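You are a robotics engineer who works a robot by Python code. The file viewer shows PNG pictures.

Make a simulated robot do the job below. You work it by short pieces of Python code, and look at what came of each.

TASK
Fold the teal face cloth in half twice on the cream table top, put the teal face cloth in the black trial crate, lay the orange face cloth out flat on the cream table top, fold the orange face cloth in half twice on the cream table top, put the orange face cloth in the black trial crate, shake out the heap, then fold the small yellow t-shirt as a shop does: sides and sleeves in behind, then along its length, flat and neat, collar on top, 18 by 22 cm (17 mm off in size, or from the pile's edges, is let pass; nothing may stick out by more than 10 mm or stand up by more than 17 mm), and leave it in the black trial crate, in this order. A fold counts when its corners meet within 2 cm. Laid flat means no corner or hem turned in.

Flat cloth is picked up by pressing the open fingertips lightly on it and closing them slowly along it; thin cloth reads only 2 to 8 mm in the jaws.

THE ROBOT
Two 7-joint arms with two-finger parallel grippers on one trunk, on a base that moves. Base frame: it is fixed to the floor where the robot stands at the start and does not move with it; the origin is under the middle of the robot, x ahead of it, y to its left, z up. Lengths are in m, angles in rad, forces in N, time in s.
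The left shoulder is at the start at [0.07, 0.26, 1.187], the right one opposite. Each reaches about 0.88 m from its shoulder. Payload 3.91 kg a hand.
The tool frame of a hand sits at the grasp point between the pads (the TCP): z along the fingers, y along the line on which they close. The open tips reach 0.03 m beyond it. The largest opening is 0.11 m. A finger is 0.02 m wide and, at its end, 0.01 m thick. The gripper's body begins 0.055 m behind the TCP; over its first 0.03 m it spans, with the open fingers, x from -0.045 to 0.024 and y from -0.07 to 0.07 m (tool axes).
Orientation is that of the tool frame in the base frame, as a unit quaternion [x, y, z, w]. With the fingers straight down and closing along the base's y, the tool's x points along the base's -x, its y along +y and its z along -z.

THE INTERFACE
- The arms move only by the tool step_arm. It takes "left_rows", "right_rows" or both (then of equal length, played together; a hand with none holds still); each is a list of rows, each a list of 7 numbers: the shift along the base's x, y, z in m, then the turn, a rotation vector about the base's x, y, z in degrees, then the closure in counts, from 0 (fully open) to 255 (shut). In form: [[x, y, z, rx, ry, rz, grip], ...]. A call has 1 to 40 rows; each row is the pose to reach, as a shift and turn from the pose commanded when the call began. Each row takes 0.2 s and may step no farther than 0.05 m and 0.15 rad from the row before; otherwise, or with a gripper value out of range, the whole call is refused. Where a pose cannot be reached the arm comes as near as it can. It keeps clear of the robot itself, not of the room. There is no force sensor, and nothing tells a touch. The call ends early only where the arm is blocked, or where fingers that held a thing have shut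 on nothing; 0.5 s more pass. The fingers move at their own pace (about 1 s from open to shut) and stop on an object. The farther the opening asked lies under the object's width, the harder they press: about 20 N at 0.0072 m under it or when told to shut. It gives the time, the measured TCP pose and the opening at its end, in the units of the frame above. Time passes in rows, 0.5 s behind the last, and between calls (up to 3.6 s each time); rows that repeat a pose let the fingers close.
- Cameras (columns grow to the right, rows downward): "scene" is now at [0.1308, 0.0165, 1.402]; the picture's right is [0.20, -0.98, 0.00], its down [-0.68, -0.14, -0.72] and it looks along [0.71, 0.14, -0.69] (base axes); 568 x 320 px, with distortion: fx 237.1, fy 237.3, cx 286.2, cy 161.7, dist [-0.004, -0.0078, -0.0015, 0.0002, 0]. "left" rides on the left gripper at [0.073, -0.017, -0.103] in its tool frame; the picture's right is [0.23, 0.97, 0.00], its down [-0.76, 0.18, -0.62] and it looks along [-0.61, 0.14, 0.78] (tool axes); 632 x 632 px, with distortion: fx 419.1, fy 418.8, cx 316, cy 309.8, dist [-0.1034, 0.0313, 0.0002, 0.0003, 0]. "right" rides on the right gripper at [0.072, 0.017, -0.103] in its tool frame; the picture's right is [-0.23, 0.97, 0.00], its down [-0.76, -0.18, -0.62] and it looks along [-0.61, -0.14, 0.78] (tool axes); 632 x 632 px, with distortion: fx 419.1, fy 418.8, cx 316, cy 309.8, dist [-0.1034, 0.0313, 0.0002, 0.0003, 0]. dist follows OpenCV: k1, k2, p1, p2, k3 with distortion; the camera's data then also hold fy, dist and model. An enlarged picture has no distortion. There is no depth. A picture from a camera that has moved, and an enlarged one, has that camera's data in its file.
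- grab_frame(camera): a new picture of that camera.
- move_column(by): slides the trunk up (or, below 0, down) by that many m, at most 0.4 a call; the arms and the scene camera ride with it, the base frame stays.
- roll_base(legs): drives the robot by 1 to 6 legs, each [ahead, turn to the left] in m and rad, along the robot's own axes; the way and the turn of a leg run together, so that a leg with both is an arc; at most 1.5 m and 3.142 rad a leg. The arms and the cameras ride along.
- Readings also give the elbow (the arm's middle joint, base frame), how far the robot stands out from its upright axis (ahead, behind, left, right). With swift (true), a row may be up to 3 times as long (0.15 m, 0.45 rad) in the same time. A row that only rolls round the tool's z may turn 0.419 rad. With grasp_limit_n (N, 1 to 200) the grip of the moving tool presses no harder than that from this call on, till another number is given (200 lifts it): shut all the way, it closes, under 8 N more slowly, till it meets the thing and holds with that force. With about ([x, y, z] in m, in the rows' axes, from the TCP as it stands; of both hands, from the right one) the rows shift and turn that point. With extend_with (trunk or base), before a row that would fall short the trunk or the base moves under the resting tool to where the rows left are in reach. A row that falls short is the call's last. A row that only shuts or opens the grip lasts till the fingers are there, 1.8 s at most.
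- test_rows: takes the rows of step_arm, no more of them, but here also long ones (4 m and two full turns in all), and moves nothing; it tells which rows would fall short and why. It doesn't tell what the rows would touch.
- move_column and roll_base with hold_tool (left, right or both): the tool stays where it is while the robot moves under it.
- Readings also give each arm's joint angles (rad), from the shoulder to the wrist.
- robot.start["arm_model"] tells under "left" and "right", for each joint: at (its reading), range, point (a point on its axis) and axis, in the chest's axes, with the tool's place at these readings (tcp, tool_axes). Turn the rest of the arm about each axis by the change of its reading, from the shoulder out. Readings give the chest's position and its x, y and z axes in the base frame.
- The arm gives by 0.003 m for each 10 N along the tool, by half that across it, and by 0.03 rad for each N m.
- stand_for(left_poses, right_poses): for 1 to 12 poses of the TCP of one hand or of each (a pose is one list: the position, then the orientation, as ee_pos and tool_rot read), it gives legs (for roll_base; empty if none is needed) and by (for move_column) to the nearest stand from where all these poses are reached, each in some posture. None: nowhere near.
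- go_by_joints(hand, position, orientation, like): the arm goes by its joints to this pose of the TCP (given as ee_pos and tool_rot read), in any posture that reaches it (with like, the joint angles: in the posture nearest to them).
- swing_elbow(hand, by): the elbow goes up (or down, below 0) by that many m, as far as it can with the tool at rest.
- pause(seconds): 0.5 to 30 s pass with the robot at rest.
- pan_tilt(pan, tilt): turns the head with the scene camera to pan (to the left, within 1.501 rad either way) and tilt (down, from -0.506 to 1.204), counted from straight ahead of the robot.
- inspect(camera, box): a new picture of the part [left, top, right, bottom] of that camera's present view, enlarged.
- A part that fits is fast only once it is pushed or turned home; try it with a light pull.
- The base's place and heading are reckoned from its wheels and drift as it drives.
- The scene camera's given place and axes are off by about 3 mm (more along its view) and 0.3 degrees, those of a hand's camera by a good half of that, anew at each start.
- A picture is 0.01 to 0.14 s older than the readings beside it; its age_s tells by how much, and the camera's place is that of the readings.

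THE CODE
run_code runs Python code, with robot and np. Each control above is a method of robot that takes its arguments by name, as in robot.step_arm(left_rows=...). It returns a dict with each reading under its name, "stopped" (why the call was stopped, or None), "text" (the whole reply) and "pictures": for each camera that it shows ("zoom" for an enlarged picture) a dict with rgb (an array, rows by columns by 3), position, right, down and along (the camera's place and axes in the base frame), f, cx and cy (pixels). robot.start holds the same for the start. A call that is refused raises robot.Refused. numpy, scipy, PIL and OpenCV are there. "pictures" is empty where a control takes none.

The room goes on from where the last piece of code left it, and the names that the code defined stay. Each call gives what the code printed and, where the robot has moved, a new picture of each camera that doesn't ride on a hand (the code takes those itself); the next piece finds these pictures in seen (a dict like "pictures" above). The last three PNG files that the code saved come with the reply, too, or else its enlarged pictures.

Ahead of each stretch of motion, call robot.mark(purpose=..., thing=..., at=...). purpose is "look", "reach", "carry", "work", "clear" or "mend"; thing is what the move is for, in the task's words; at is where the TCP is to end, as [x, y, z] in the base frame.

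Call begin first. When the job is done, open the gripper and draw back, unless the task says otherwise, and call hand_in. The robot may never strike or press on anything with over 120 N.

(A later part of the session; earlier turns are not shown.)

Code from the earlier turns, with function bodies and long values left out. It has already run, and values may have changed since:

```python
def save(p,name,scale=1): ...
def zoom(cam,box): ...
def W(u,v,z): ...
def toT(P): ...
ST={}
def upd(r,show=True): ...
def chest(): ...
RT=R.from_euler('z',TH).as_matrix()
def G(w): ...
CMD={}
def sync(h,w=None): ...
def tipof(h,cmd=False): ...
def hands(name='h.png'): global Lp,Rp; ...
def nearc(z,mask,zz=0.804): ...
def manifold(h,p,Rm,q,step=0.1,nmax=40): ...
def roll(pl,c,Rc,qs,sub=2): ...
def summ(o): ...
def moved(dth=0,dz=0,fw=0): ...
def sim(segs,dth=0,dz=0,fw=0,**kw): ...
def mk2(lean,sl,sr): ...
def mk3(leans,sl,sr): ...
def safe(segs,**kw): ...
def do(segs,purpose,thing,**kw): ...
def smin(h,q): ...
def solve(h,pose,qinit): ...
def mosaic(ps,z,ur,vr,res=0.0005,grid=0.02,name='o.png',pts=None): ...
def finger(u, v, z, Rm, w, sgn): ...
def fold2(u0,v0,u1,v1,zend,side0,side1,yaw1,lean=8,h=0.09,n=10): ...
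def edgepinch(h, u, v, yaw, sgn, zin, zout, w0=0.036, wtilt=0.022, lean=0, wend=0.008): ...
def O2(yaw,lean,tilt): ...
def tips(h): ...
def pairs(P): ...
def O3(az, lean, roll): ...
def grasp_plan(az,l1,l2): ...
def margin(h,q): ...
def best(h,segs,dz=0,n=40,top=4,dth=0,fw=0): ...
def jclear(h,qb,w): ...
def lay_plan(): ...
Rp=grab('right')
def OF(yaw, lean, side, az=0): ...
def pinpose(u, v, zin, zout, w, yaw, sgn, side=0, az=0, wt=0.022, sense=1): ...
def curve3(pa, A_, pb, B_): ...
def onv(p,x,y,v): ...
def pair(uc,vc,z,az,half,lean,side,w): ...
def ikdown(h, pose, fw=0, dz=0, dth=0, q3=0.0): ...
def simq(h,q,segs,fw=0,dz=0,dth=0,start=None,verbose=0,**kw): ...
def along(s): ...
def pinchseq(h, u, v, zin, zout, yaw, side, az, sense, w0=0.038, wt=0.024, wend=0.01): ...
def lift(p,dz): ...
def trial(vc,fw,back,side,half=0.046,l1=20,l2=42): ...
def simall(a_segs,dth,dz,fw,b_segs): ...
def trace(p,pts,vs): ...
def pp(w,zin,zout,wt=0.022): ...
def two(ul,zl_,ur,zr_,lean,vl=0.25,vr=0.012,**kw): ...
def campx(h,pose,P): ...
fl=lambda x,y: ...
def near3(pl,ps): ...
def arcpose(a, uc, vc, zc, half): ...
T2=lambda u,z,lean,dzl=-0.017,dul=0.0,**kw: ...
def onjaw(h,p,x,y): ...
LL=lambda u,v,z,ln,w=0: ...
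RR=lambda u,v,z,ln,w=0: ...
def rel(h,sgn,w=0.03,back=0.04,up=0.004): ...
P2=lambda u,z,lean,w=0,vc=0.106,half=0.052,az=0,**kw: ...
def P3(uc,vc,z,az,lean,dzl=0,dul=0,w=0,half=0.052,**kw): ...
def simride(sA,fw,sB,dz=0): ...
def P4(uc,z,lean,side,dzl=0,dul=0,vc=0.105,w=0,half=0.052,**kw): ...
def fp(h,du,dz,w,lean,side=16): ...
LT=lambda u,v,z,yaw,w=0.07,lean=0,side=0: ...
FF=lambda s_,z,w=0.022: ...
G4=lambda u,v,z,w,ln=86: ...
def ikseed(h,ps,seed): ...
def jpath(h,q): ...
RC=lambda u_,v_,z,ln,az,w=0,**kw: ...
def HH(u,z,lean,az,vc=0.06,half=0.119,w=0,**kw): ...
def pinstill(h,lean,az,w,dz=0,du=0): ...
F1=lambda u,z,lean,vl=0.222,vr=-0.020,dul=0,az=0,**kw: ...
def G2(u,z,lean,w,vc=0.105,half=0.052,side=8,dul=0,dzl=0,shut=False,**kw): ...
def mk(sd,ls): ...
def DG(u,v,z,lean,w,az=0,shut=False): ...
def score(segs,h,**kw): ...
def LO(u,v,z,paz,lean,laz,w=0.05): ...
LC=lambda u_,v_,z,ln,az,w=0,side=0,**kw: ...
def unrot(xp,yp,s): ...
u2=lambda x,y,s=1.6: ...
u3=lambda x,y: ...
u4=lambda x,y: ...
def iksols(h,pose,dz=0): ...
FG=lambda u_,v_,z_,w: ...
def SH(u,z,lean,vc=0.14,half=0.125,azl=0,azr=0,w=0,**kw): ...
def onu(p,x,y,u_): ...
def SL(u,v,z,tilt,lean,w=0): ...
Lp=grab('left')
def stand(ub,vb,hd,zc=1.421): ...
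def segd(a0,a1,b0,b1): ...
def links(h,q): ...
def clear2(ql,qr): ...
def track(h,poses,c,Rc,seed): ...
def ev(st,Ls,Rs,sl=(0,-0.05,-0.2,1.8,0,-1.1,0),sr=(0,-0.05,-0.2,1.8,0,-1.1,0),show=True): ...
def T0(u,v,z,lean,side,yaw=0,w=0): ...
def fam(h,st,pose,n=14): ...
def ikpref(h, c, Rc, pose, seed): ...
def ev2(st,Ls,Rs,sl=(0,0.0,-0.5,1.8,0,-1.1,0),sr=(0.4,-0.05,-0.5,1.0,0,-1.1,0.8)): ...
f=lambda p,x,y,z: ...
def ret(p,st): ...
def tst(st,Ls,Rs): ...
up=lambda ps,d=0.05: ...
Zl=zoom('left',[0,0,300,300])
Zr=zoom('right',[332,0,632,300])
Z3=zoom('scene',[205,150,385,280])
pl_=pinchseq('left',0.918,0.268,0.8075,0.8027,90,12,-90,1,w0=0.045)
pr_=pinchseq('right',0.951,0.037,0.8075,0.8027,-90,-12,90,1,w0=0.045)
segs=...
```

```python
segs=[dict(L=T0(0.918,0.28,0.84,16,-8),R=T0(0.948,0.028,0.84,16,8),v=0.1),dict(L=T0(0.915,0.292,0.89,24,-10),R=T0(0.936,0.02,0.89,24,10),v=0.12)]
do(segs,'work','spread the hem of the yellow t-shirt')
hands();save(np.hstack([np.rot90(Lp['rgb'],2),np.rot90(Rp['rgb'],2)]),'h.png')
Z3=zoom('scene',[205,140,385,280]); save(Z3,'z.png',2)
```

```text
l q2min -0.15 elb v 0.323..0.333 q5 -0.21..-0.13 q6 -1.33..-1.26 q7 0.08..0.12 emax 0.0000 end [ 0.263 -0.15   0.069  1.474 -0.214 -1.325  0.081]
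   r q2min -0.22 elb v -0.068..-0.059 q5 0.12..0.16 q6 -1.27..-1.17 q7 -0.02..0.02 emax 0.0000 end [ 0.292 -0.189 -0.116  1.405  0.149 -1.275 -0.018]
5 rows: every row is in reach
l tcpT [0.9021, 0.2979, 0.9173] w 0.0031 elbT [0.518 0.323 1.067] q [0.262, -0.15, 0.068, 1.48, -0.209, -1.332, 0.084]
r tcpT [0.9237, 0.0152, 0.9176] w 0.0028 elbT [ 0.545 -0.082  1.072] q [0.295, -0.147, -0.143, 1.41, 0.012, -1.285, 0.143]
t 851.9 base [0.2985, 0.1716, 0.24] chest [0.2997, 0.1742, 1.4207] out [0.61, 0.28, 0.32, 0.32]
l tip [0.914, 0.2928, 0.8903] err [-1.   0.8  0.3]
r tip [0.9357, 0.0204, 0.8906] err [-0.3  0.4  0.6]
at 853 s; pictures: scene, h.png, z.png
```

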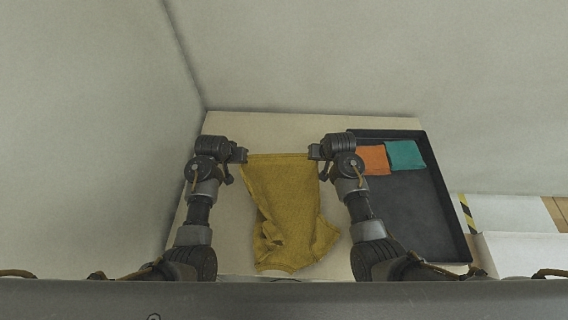

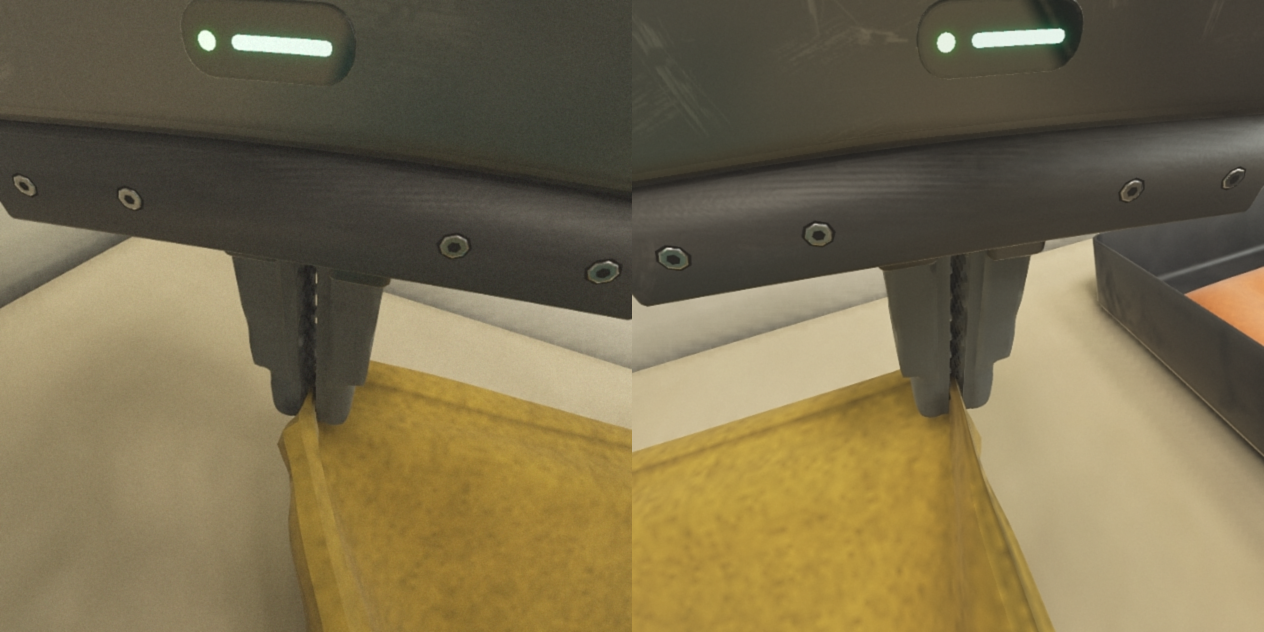

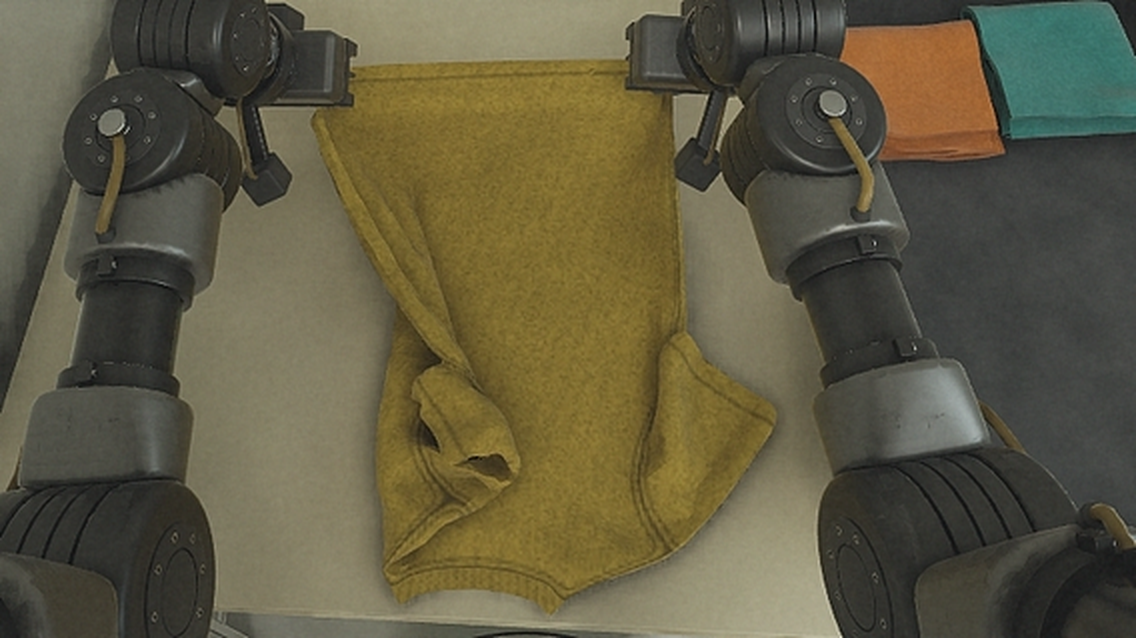

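```python
segs=[dict(L=T0(0.912,0.292,0.85,20,-9),R=T0(0.928,0.019,0.85,20,9),v=0.1),dict(L=T0(0.912,0.292,0.819,17,-8),R=T0(0.924,0.018,0.819,17,8),v=0.08),
      dict(L=T0(0.947,0.293,0.815,20,-8),R=T0(0.957,0.018,0.815,20,8),v=0.06)]
do(segs,'work','spread the hem of the yellow t-shirt')
hands();save(np.hstack([np.rot90(Lp['rgb'],2),np.rot90(Rp['rgb'],2)]),'h.png')
Z3=zoom('scene',[205,150,385,280]); save(Z3,'z.png',2);mosaic([Z3],0.805,(0.52,1.04),(-0.12,0.44))
```

```text
l q2min -0.13 elb v 0.328..0.343 q5 -0.19..-0.12 q6 -1.30..-1.09 q7 0.09..0.10 emax 0.0000 end [ 0.415 -0.096 -0.012  1.025 -0.124 -1.092  0.093]
   r q2min -0.15 elb v -0.083..-0.081 q5 0.02..0.03 q6 -1.26..-1.06 q7 0.15..0.16 emax 0.0000 end [ 0.425 -0.146 -0.128  0.991  0.021 -1.064  0.155]
7 rows: every row is in reach
l tcpT [0.9369, 0.2968, 0.8426] w 0.0031 elbT [0.57  0.342 1.089] q [0.415, -0.096, -0.012, 1.028, -0.126, -1.096, 0.094]
r tcpT [0.9473, 0.0142, 0.8433] w 0.0028 elbT [ 0.589 -0.081  1.093] q [0.426, -0.147, -0.124, 0.993, 0.016, -1.07, 0.152]
t 854.4 base [0.2985, 0.1716, 0.24] chest [0.3005, 0.174, 1.4207] out [0.64, 0.28, 0.32, 0.32]
l tip [0.947, 0.2926, 0.8147] err [-0.  -0.4 -0.3]
r tip [0.9573, 0.0185, 0.8153] err [0.3 0.5 0.3]
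at 855 s; pictures: scene, h.png, z.png, o.png
```

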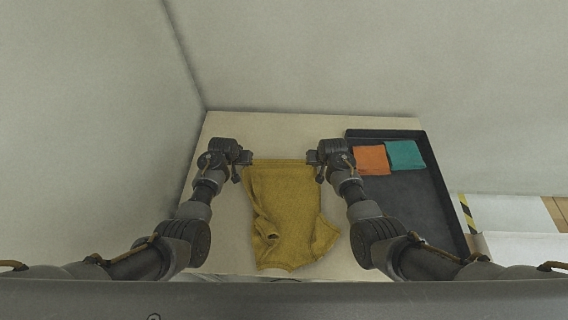

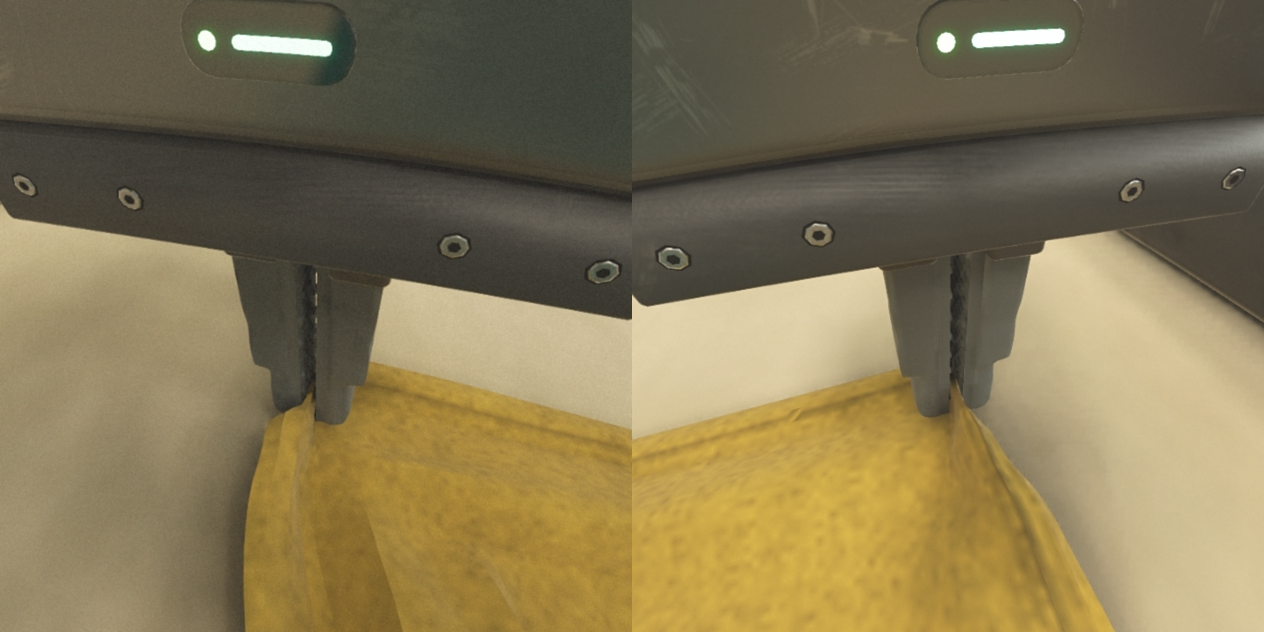

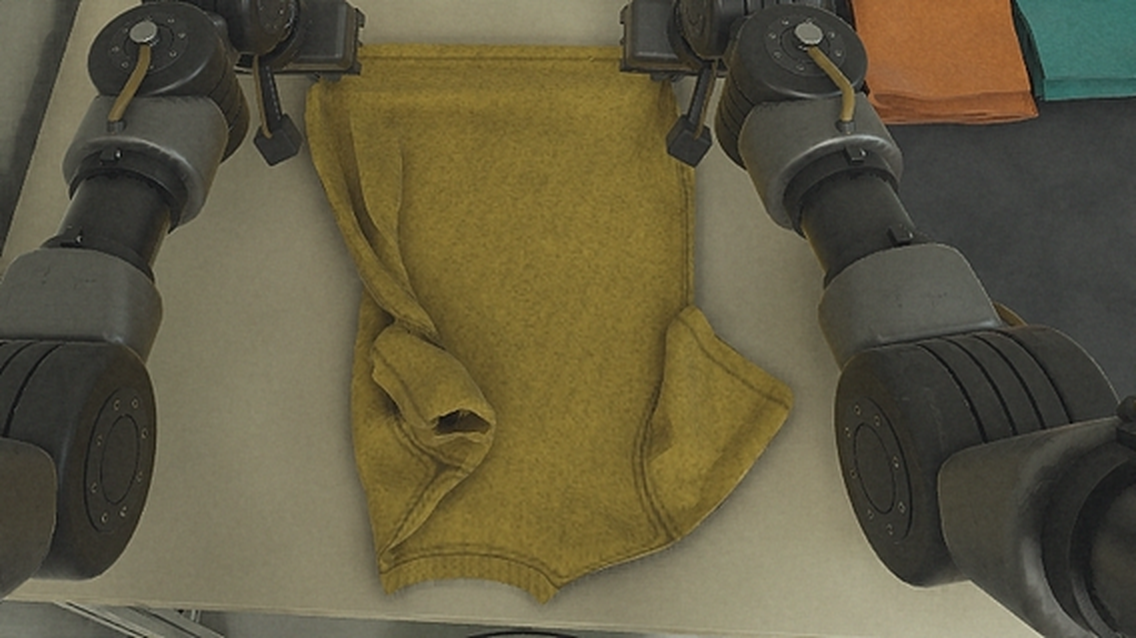

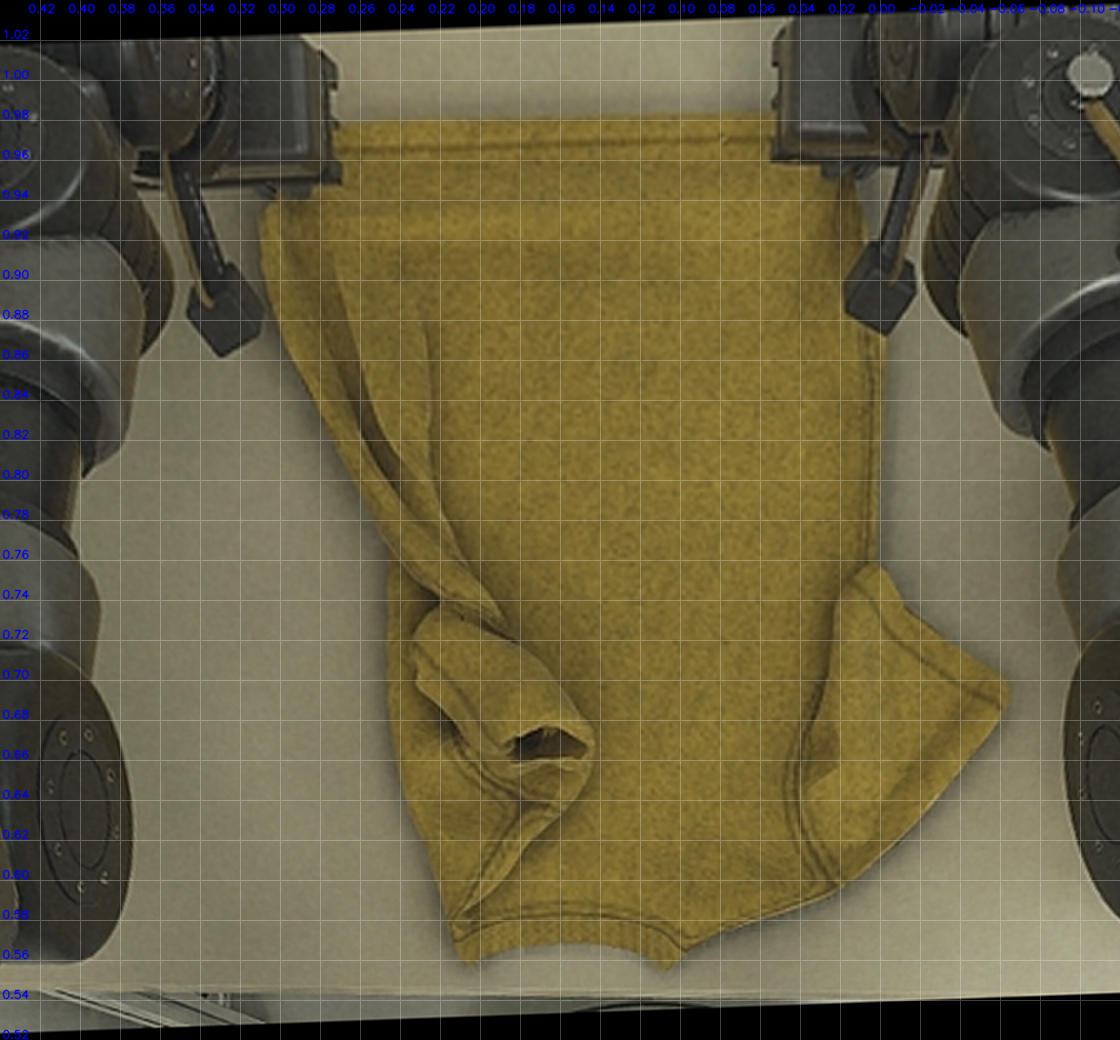

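```python
RL=OF(0,16,-4,0);RR_=OF(0,16,4,0)
segs=[dict(L=finger(0.948,0.2915,0.8085,RL,0,-1),R=finger(0.957,0.0195,0.8085,RR_,0,1),v=0.05),
      dict(L=finger(0.948,0.2915,0.8075,RL,0.026,-1),R=finger(0.957,0.0195,0.8075,RR_,0.026,1),n=2),
      dict(L=finger(0.949,0.305,0.8075,RL,0.03,-1),R=finger(0.957,0.006,0.8075,RR_,0.03,1),v=0.04),
      dict(L=T0(0.945,0.335,0.84,20,-8,0,0.04),R=T0(0.952,-0.022,0.84,20,8,0,0.04),v=0.12)]
do(segs,'clear','hem of the yellow t-shirt')
hands();save(np.hstack([np.rot90(Lp['rgb'],2),np.rot90(Rp['rgb'],2)]),'h.png')
Z3=zoom('scene',[205,150,385,280]);mosaic([Z3],0.805,(0.52,1.04),(-0.12,0.44));Za=zoom('scene',[235,150,335,206]); save(Za,'z.png',2.4)
```

```text
l q2min -0.09 elb v 0.342..0.356 q5 -0.21..-0.03 q6 -1.20..-1.12 q7 0.06..0.12 emax 0.0001 end [ 0.394 -0.073  0.099  1.152 -0.207 -1.202  0.062]
   r q2min -0.15 elb v -0.097..-0.076 q5 -0.03..0.10 q6 -1.19..-1.10 q7 0.12..0.18 emax 0.0001 end [ 0.369 -0.115 -0.047  1.175 -0.033 -1.19   0.115]
7 rows: every row is in reach
l tcpT [0.9346, 0.3395, 0.868] w 0.0403 elbT [0.564 0.355 1.084] q [0.396, -0.073, 0.103, 1.15, -0.211, -1.206, 0.063]
r tcpT [0.9418, -0.0264, 0.8679] w 0.0403 elbT [ 0.572 -0.096  1.082] q [0.374, -0.113, -0.047, 1.171, -0.037, -1.196, 0.117]
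t 856.7 base [0.2985, 0.1716, 0.24] chest [0.3003, 0.1738, 1.4207] out [0.64, 0.28, 0.32, 0.32]
l tip [0.9447, 0.3353, 0.84] err [-0.3  0.3  0. ]
r tip [0.9518, -0.0223, 0.8399] err [-0.2 -0.3 -0.1]
at 857 s; pictures: scene, h.png, o.png, z.png
```

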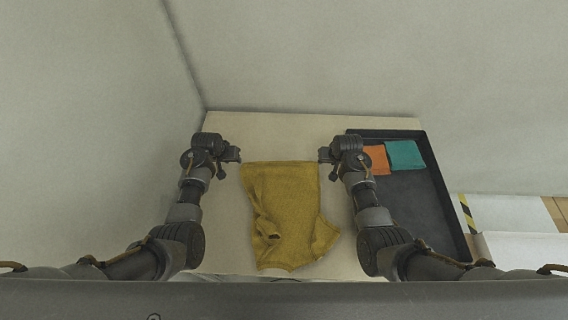

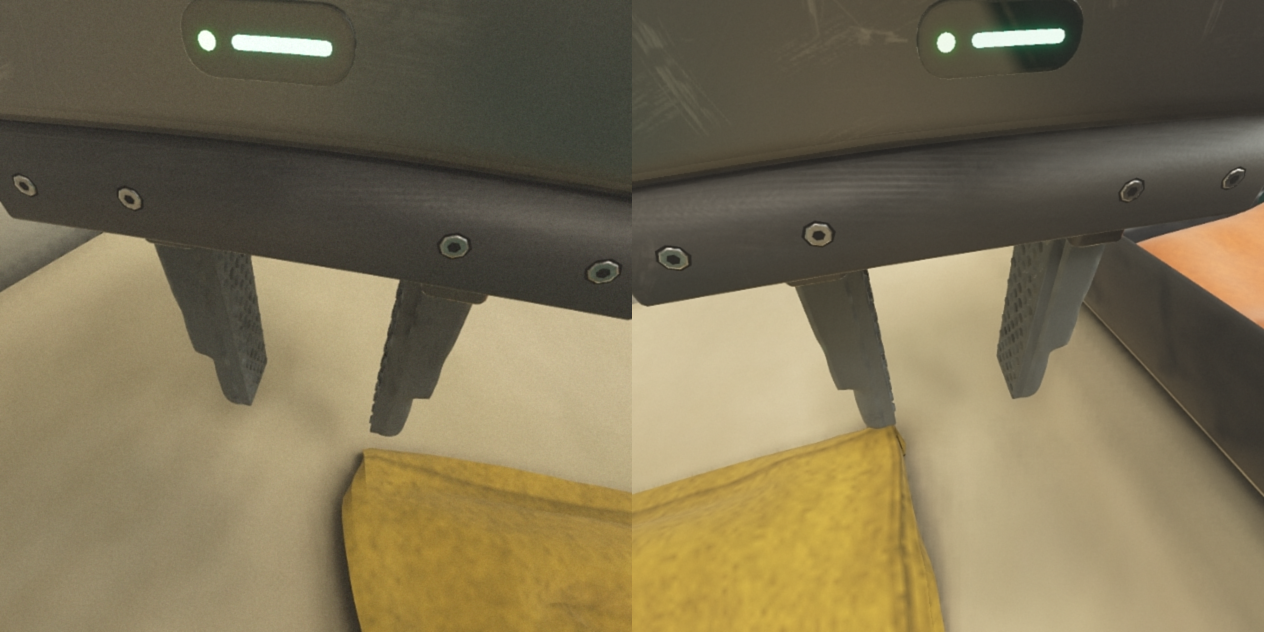

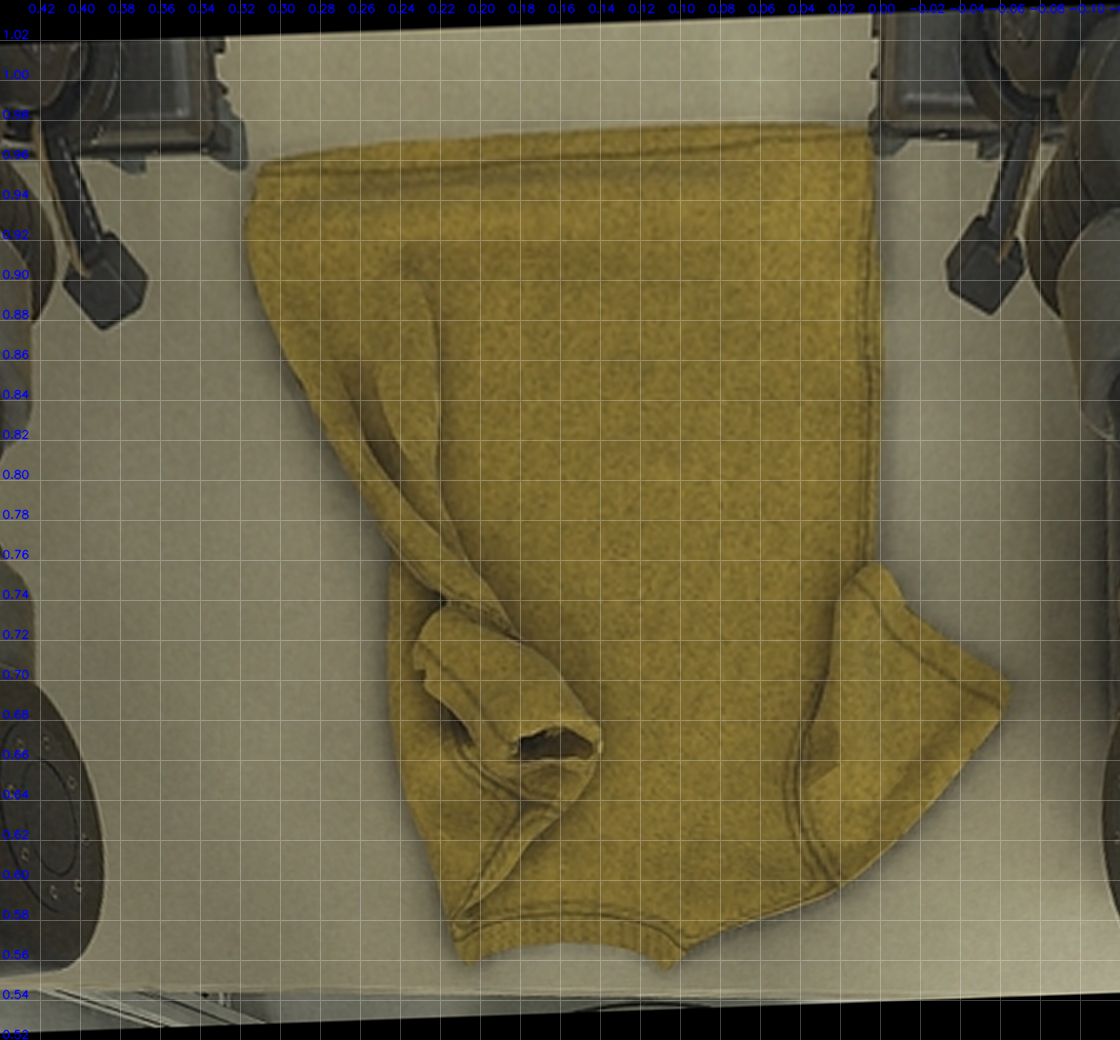

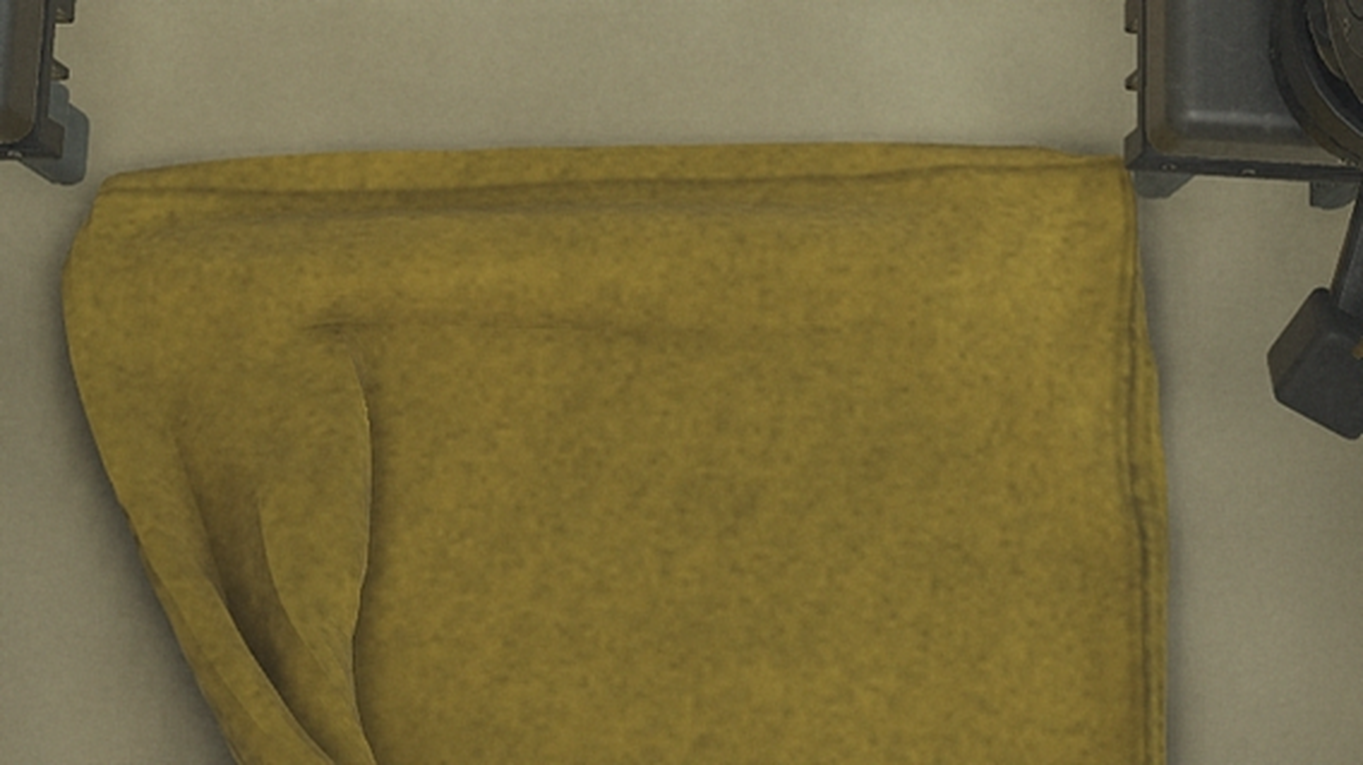

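```python
cT=toT(np.array(ST['chest position']));hd0=np.degrees(np.arctan2(*(RT.T@chest()[1][:,0])[[1,0]]));print(cT,hd0)
st=(cT[0],cT[1],32,cT[2])
pL=T0(0.675,0.215,0.875,27,-3,0,0.04);pR=T0(0.925,0.235,0.87,24,10,0,0.045)
segs=[dict(L=lift(ret(pL,st),0.0),R=ret(pR,st))]
print(toT(segs[0]['L'][0]),toT(segs[0]['R'][0]))
mid=dict(L=T0(0.85,0.21,0.88,27,-10,0,0.04))
segs=[dict(L=mid['L'],R=lift(CMD['right'],0.02))]+segs
safe(segs)
```

```text
[0.329 0.11  1.421] 2.166197075987718
[0.67  0.037 0.902] [ 0.895 -0.077  0.897]
   l q2min -0.12 elb v 0.326..0.362 q5 -0.19..0.41 q6 -1.31..-1.23 q7 0.08..0.23 emax 0.0002 end [ 0.136  0.026 -1.196  1.712  0.406 -1.308  0.235]
   r q2min -0.12 elb v -0.138..-0.096 q5 -0.04..0.43 q6 -1.27..-1.20 q7 0.12..0.40 emax 0.0000 end [ 0.208  0.01  -0.307  1.507  0.43  -1.269  0.396]
12 rows: every row is in reach
at 857 s; pictures: scene
```

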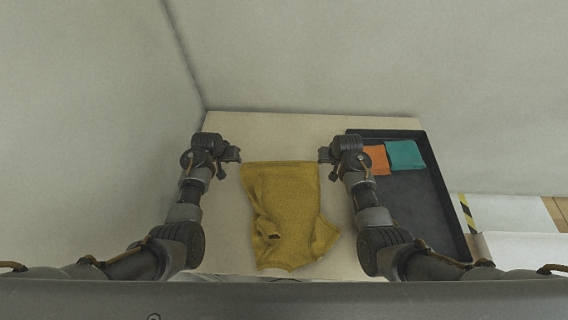

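```python
segs=[dict(L=T0(0.82,0.26,0.875,26,-8,0,0.04)),dict(L=T0(0.685,0.205,0.865,26,-6,0,0.04))]
do(segs,'mend','left sleeve of the yellow t-shirt')
hands();save(np.rot90(Lp['rgb'],2).copy(),'h.png',1.6);Lp0=Lp
mosaic([Lp,Z3],0.82,(0.60,0.78),(0.10,0.28),res=0.0003)
```

```text
l q2min -0.11 elb v 0.335..0.466 q5 -0.20..0.79 q6 -1.31..-1.25 q7 0.08..0.33 emax 0.0003 end [ 0.054  0.322 -1.155  1.946  0.79  -1.305  0.335]
8 rows: every row is in reach
LEFT ELBOW NEAR WALL
NOT MOVED
at 857 s; pictures: scene, h.png, o.png
```

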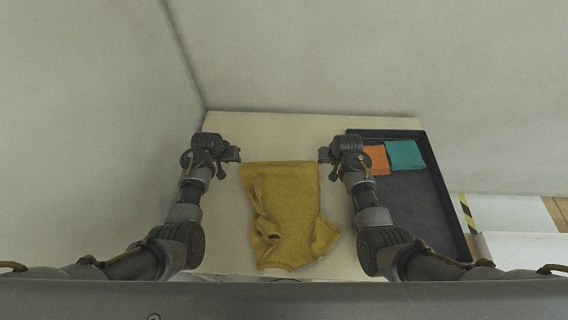

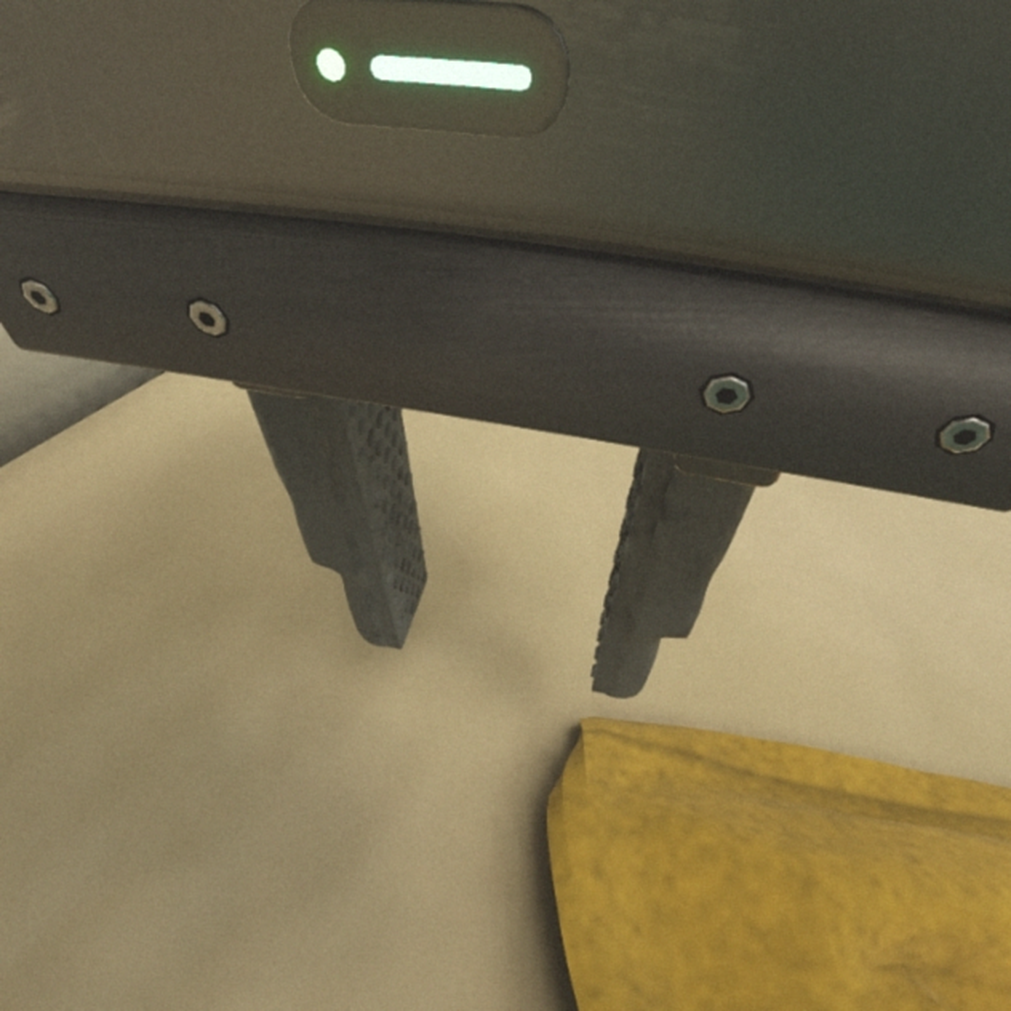

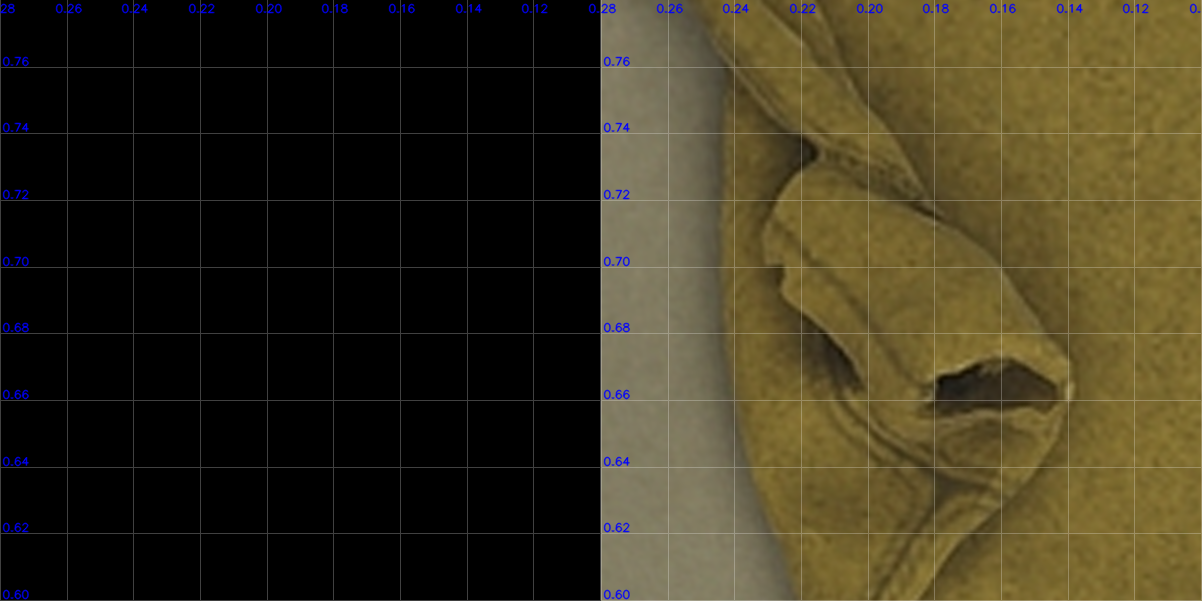

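```python
st=(cT[0],cT[1],29,cT[2])
pL=T0(0.685,0.21,0.87,26,-3,0,0.04);pR=T0(0.925,0.215,0.875,24,10,0,0.045)
segs=[dict(L=T0(0.85,0.21,0.88,27,-10,0,0.04),R=lift(CMD['right'],0.025)),dict(L=ret(pL,st),R=ret(pR,st))]
if do(segs,'mend','left sleeve of the yellow t-shirt'):
    upd(robot.roll_base(legs=[[0,float(np.radians(29-hd0))]]));sync('left');sync('right')
    print(tipof('left'),tipof('right'))
hands();save(np.hstack([np.rot90(Lp['rgb'],2),np.rot90(Rp['rgb'],2)]),'h.png');Lp0=Lp
mosaic([Lp,Z3],0.82,(0.60,0.78),(0.10,0.28),res=0.0003)
```

```text
l q2min -0.12 elb v 0.326..0.360 q5 -0.19..0.41 q6 -1.31..-1.23 q7 0.08..0.25 emax 0.0002 end [ 0.139  0.023 -1.167  1.691  0.409 -1.315  0.254]
   r q2min -0.12 elb v -0.136..-0.096 q5 -0.04..0.39 q6 -1.28..-1.21 q7 0.12..0.39 emax 0.0001 end [ 0.209  0.005 -0.315  1.521  0.395 -1.282  0.387]
11 rows: every row is in reach
l tcpT [0.6807, 0.0457, 0.8971] w 0.0403 elbT [0.459 0.357 1.048] q [0.155, 0.026, -1.192, 1.689, 0.424, -1.325, 0.271]
r tcpT [0.8951, -0.065, 0.9021] w 0.0431 elbT [ 0.515 -0.136  1.057] q [0.209, 0.003, -0.311, 1.524, 0.389, -1.285, 0.382]
t 859.4 base [0.2985, 0.1716, 0.24] chest [0.3002, 0.1734, 1.4207] out [0.59, 0.28, 0.33, 0.32]
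l tip [0.6918, 0.0386, 0.8701] err [0.  0.  0.3]
r tip [0.9081, -0.0657, 0.8751] err [-0.1 -0.5  0.3]
l tcpT [0.6712, 0.213, 0.8968] w 0.0403 elbT [0.332 0.387 1.048] q [0.152, 0.024, -1.183, 1.688, 0.417, -1.323, 0.269]
r tcpT [0.912, 0.212, 0.9022] w 0.0431 elbT [ 0.607 -0.024  1.057] q [0.208, 0.003, -0.311, 1.524, 0.389, -1.285, 0.38]
t 861.6 base [0.2966, 0.1746, 0.714] chest [0.2994, 0.1742, 1.4207] out [0.59, 0.28, 0.33, 0.32]
[0.684 0.212 0.87 ] [0.924 0.217 0.875]
at 862 s; pictures: scene, h.png, o.png
```

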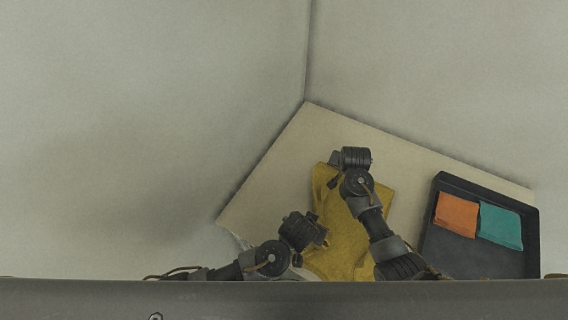

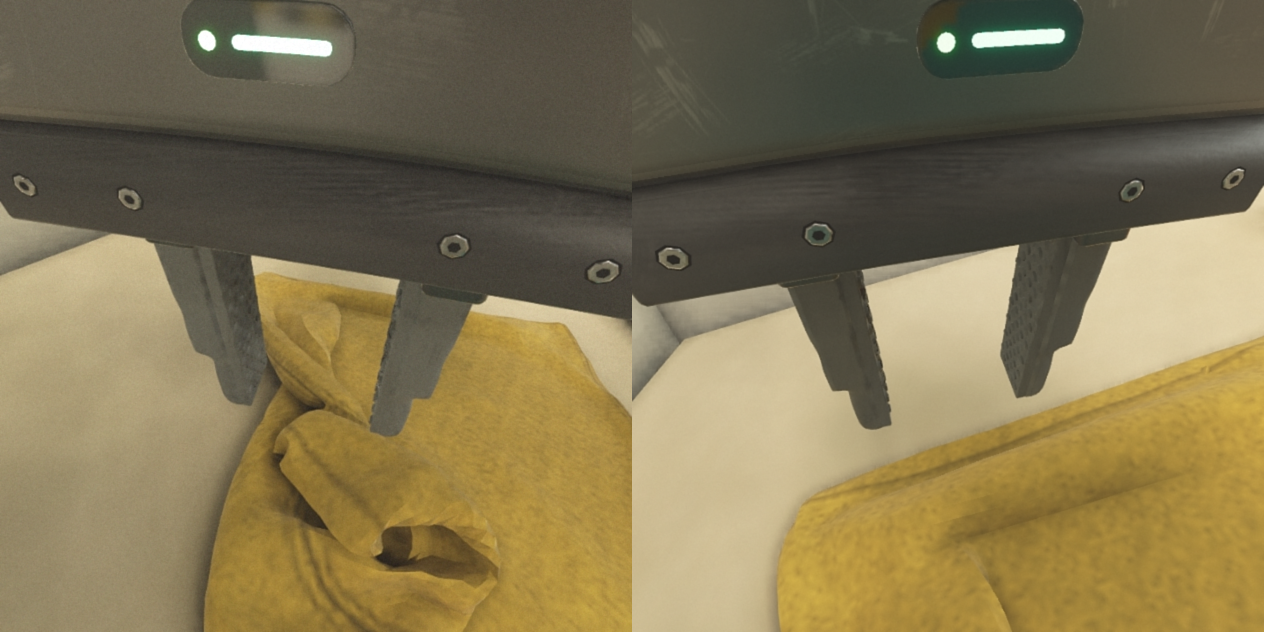

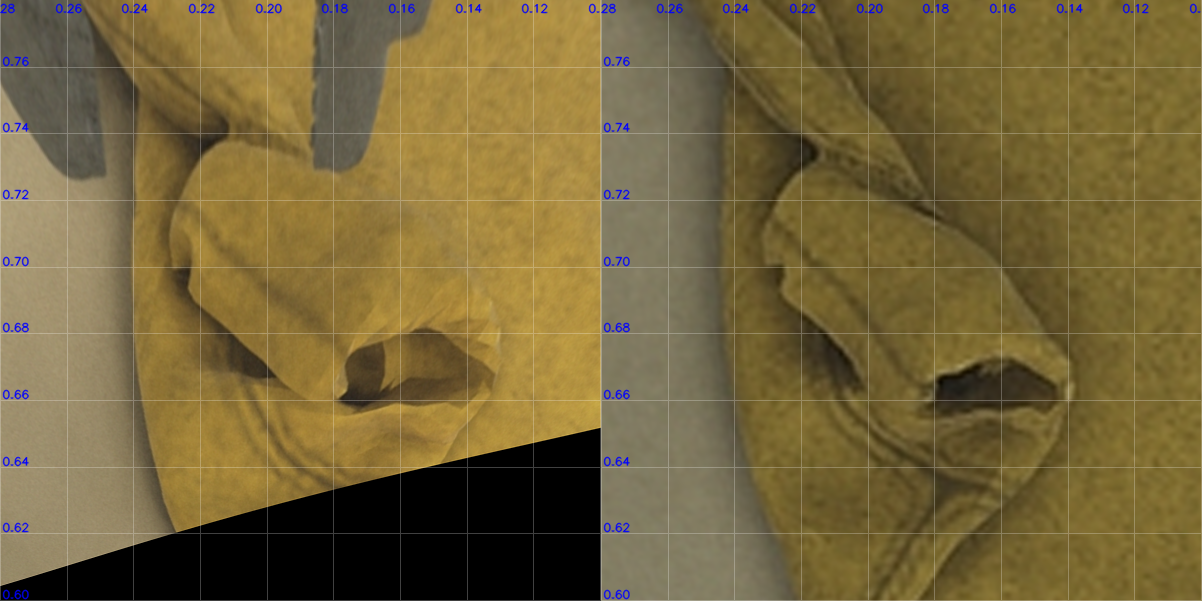

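```python
Rm=OF(0,20,-6,0)
segs=[dict(L=finger(0.672,0.216,0.84,Rm,0.042,1),v=0.12),dict(L=finger(0.672,0.214,0.820,Rm,0.042,1),v=0.06),
      dict(L=finger(0.672,0.205,0.8205,Rm,0.026,1),n=2),dict(L=finger(0.672,0.196,0.8215,Rm,0.010,1),n=2),dict(L=finger(0.672,0.191,0.822,Rm,0.0,1),n=1),dict(L=finger(0.672,0.191,0.822,Rm,0.0,1),n=2),
      dict(L=T0(0.675,0.205,0.865,26,-4),v=0.1)]
do(segs,'mend','left sleeve of the yellow t-shirt')
hands();save(np.rot90(Lp['rgb'],2).copy(),'h.png',1.6)
```

```text
l q2min -0.08 elb v 0.338..0.381 q5 0.24..0.40 q6 -1.32..-1.24 q7 0.21..0.24 emax 0.0003 end [ 0.108  0.025 -1.158  1.697  0.403 -1.292  0.24 ]
14 rows: every row is in reach
l tcpT [0.6617, 0.2065, 0.8916] w 0.0034 elbT [0.318 0.38  1.045] q [0.106, 0.024, -1.157, 1.698, 0.401, -1.292, 0.239]
r tcpT [0.912, 0.2118, 0.9021] w 0.0431 elbT [ 0.607 -0.024  1.057] q [0.209, 0.003, -0.311, 1.524, 0.389, -1.285, 0.38]
t 871.2 base [0.2966, 0.1746, 0.714] chest [0.2997, 0.1738, 1.4207] out [0.59, 0.28, 0.33, 0.32]
l tip [0.6748, 0.2044, 0.8647] err [-0.2 -0.6 -0.3]
at 871 s; pictures: scene, h.png
```

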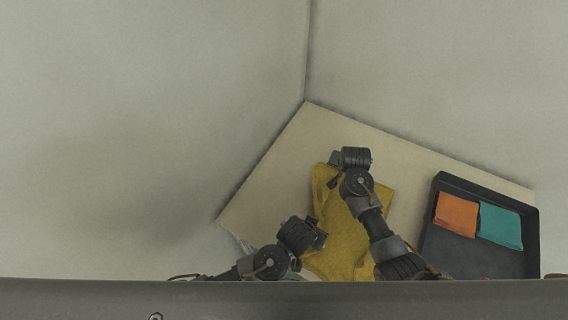

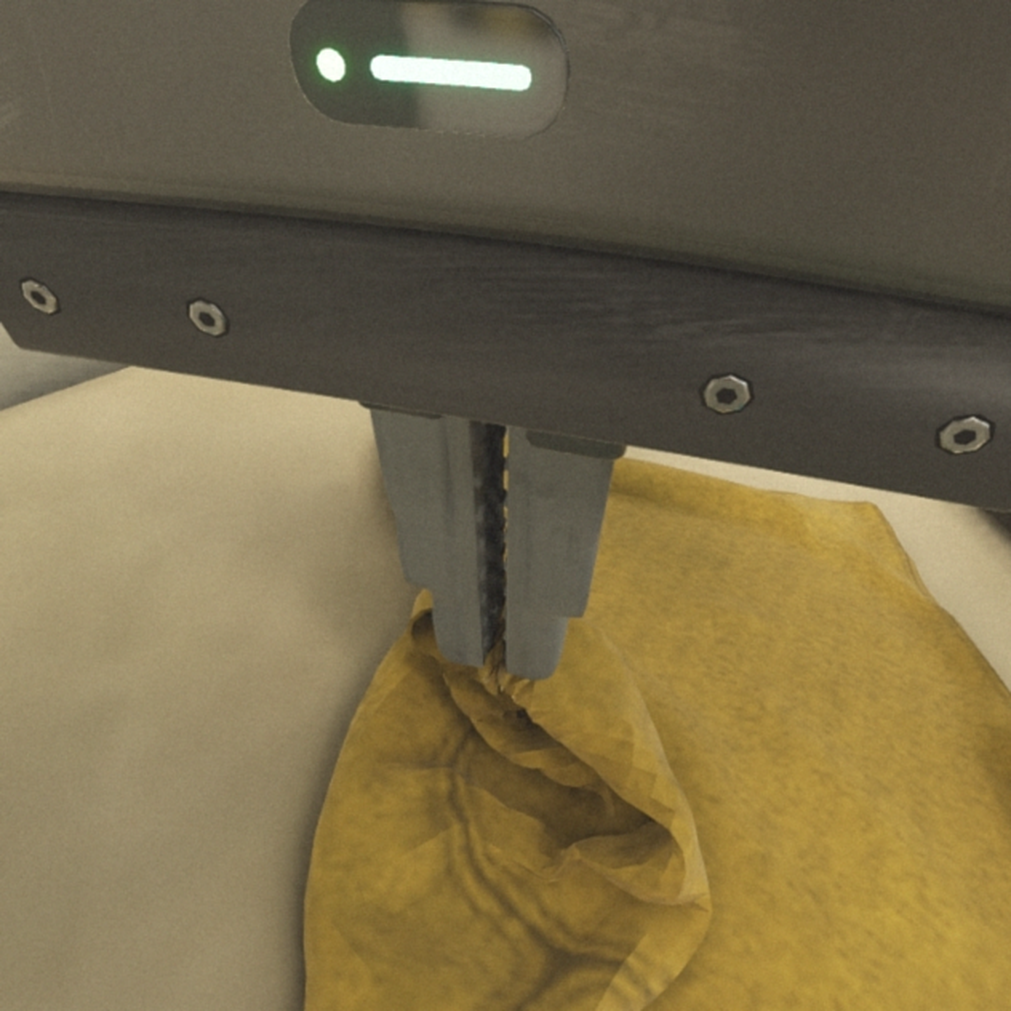

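```python
segs=[dict(L=T0(0.678,0.245,0.905,32,-4),v=0.12),dict(L=T0(0.684,0.30,0.885,30,-2),v=0.12),dict(L=T0(0.69,0.345,0.845,24,0),v=0.1)]
do(segs,'mend','left sleeve of the yellow t-shirt')
hands();save(np.rot90(Lp['rgb'],2).copy(),'h.png',1.6)
Z3=zoom('scene',[250,160,420,290]);save(Z3,'z.png',2);mosaic([Z3],0.805,(0.52,1.04),(-0.12,0.44))
```

```text
l q2min 0.05 elb v 0.388..0.419 q5 0.03..0.42 q6 -1.29..-1.26 q7 0.13..0.23 emax 0.0002 end [ 0.025  0.05  -0.654  1.691  0.025 -1.267  0.129]
9 rows: every row is in reach
l tcpT [0.6782, 0.344, 0.8718] w 0.0034 elbT [0.293 0.387 1.043] q [0.024, 0.047, -0.654, 1.689, 0.028, -1.267, 0.127]
r tcpT [0.9124, 0.2118, 0.902] w 0.0431 elbT [ 0.607 -0.024  1.057] q [0.209, 0.005, -0.311, 1.524, 0.389, -1.285, 0.38]
t 873.4 base [0.2966, 0.1746, 0.714] chest [0.3001, 0.174, 1.4207] out [0.59, 0.28, 0.33, 0.32]
l tip [0.6903, 0.344, 0.8444] err [ 0.3 -1.  -0.6]
at 874 s; pictures: scene, h.png, z.png, o.png
```

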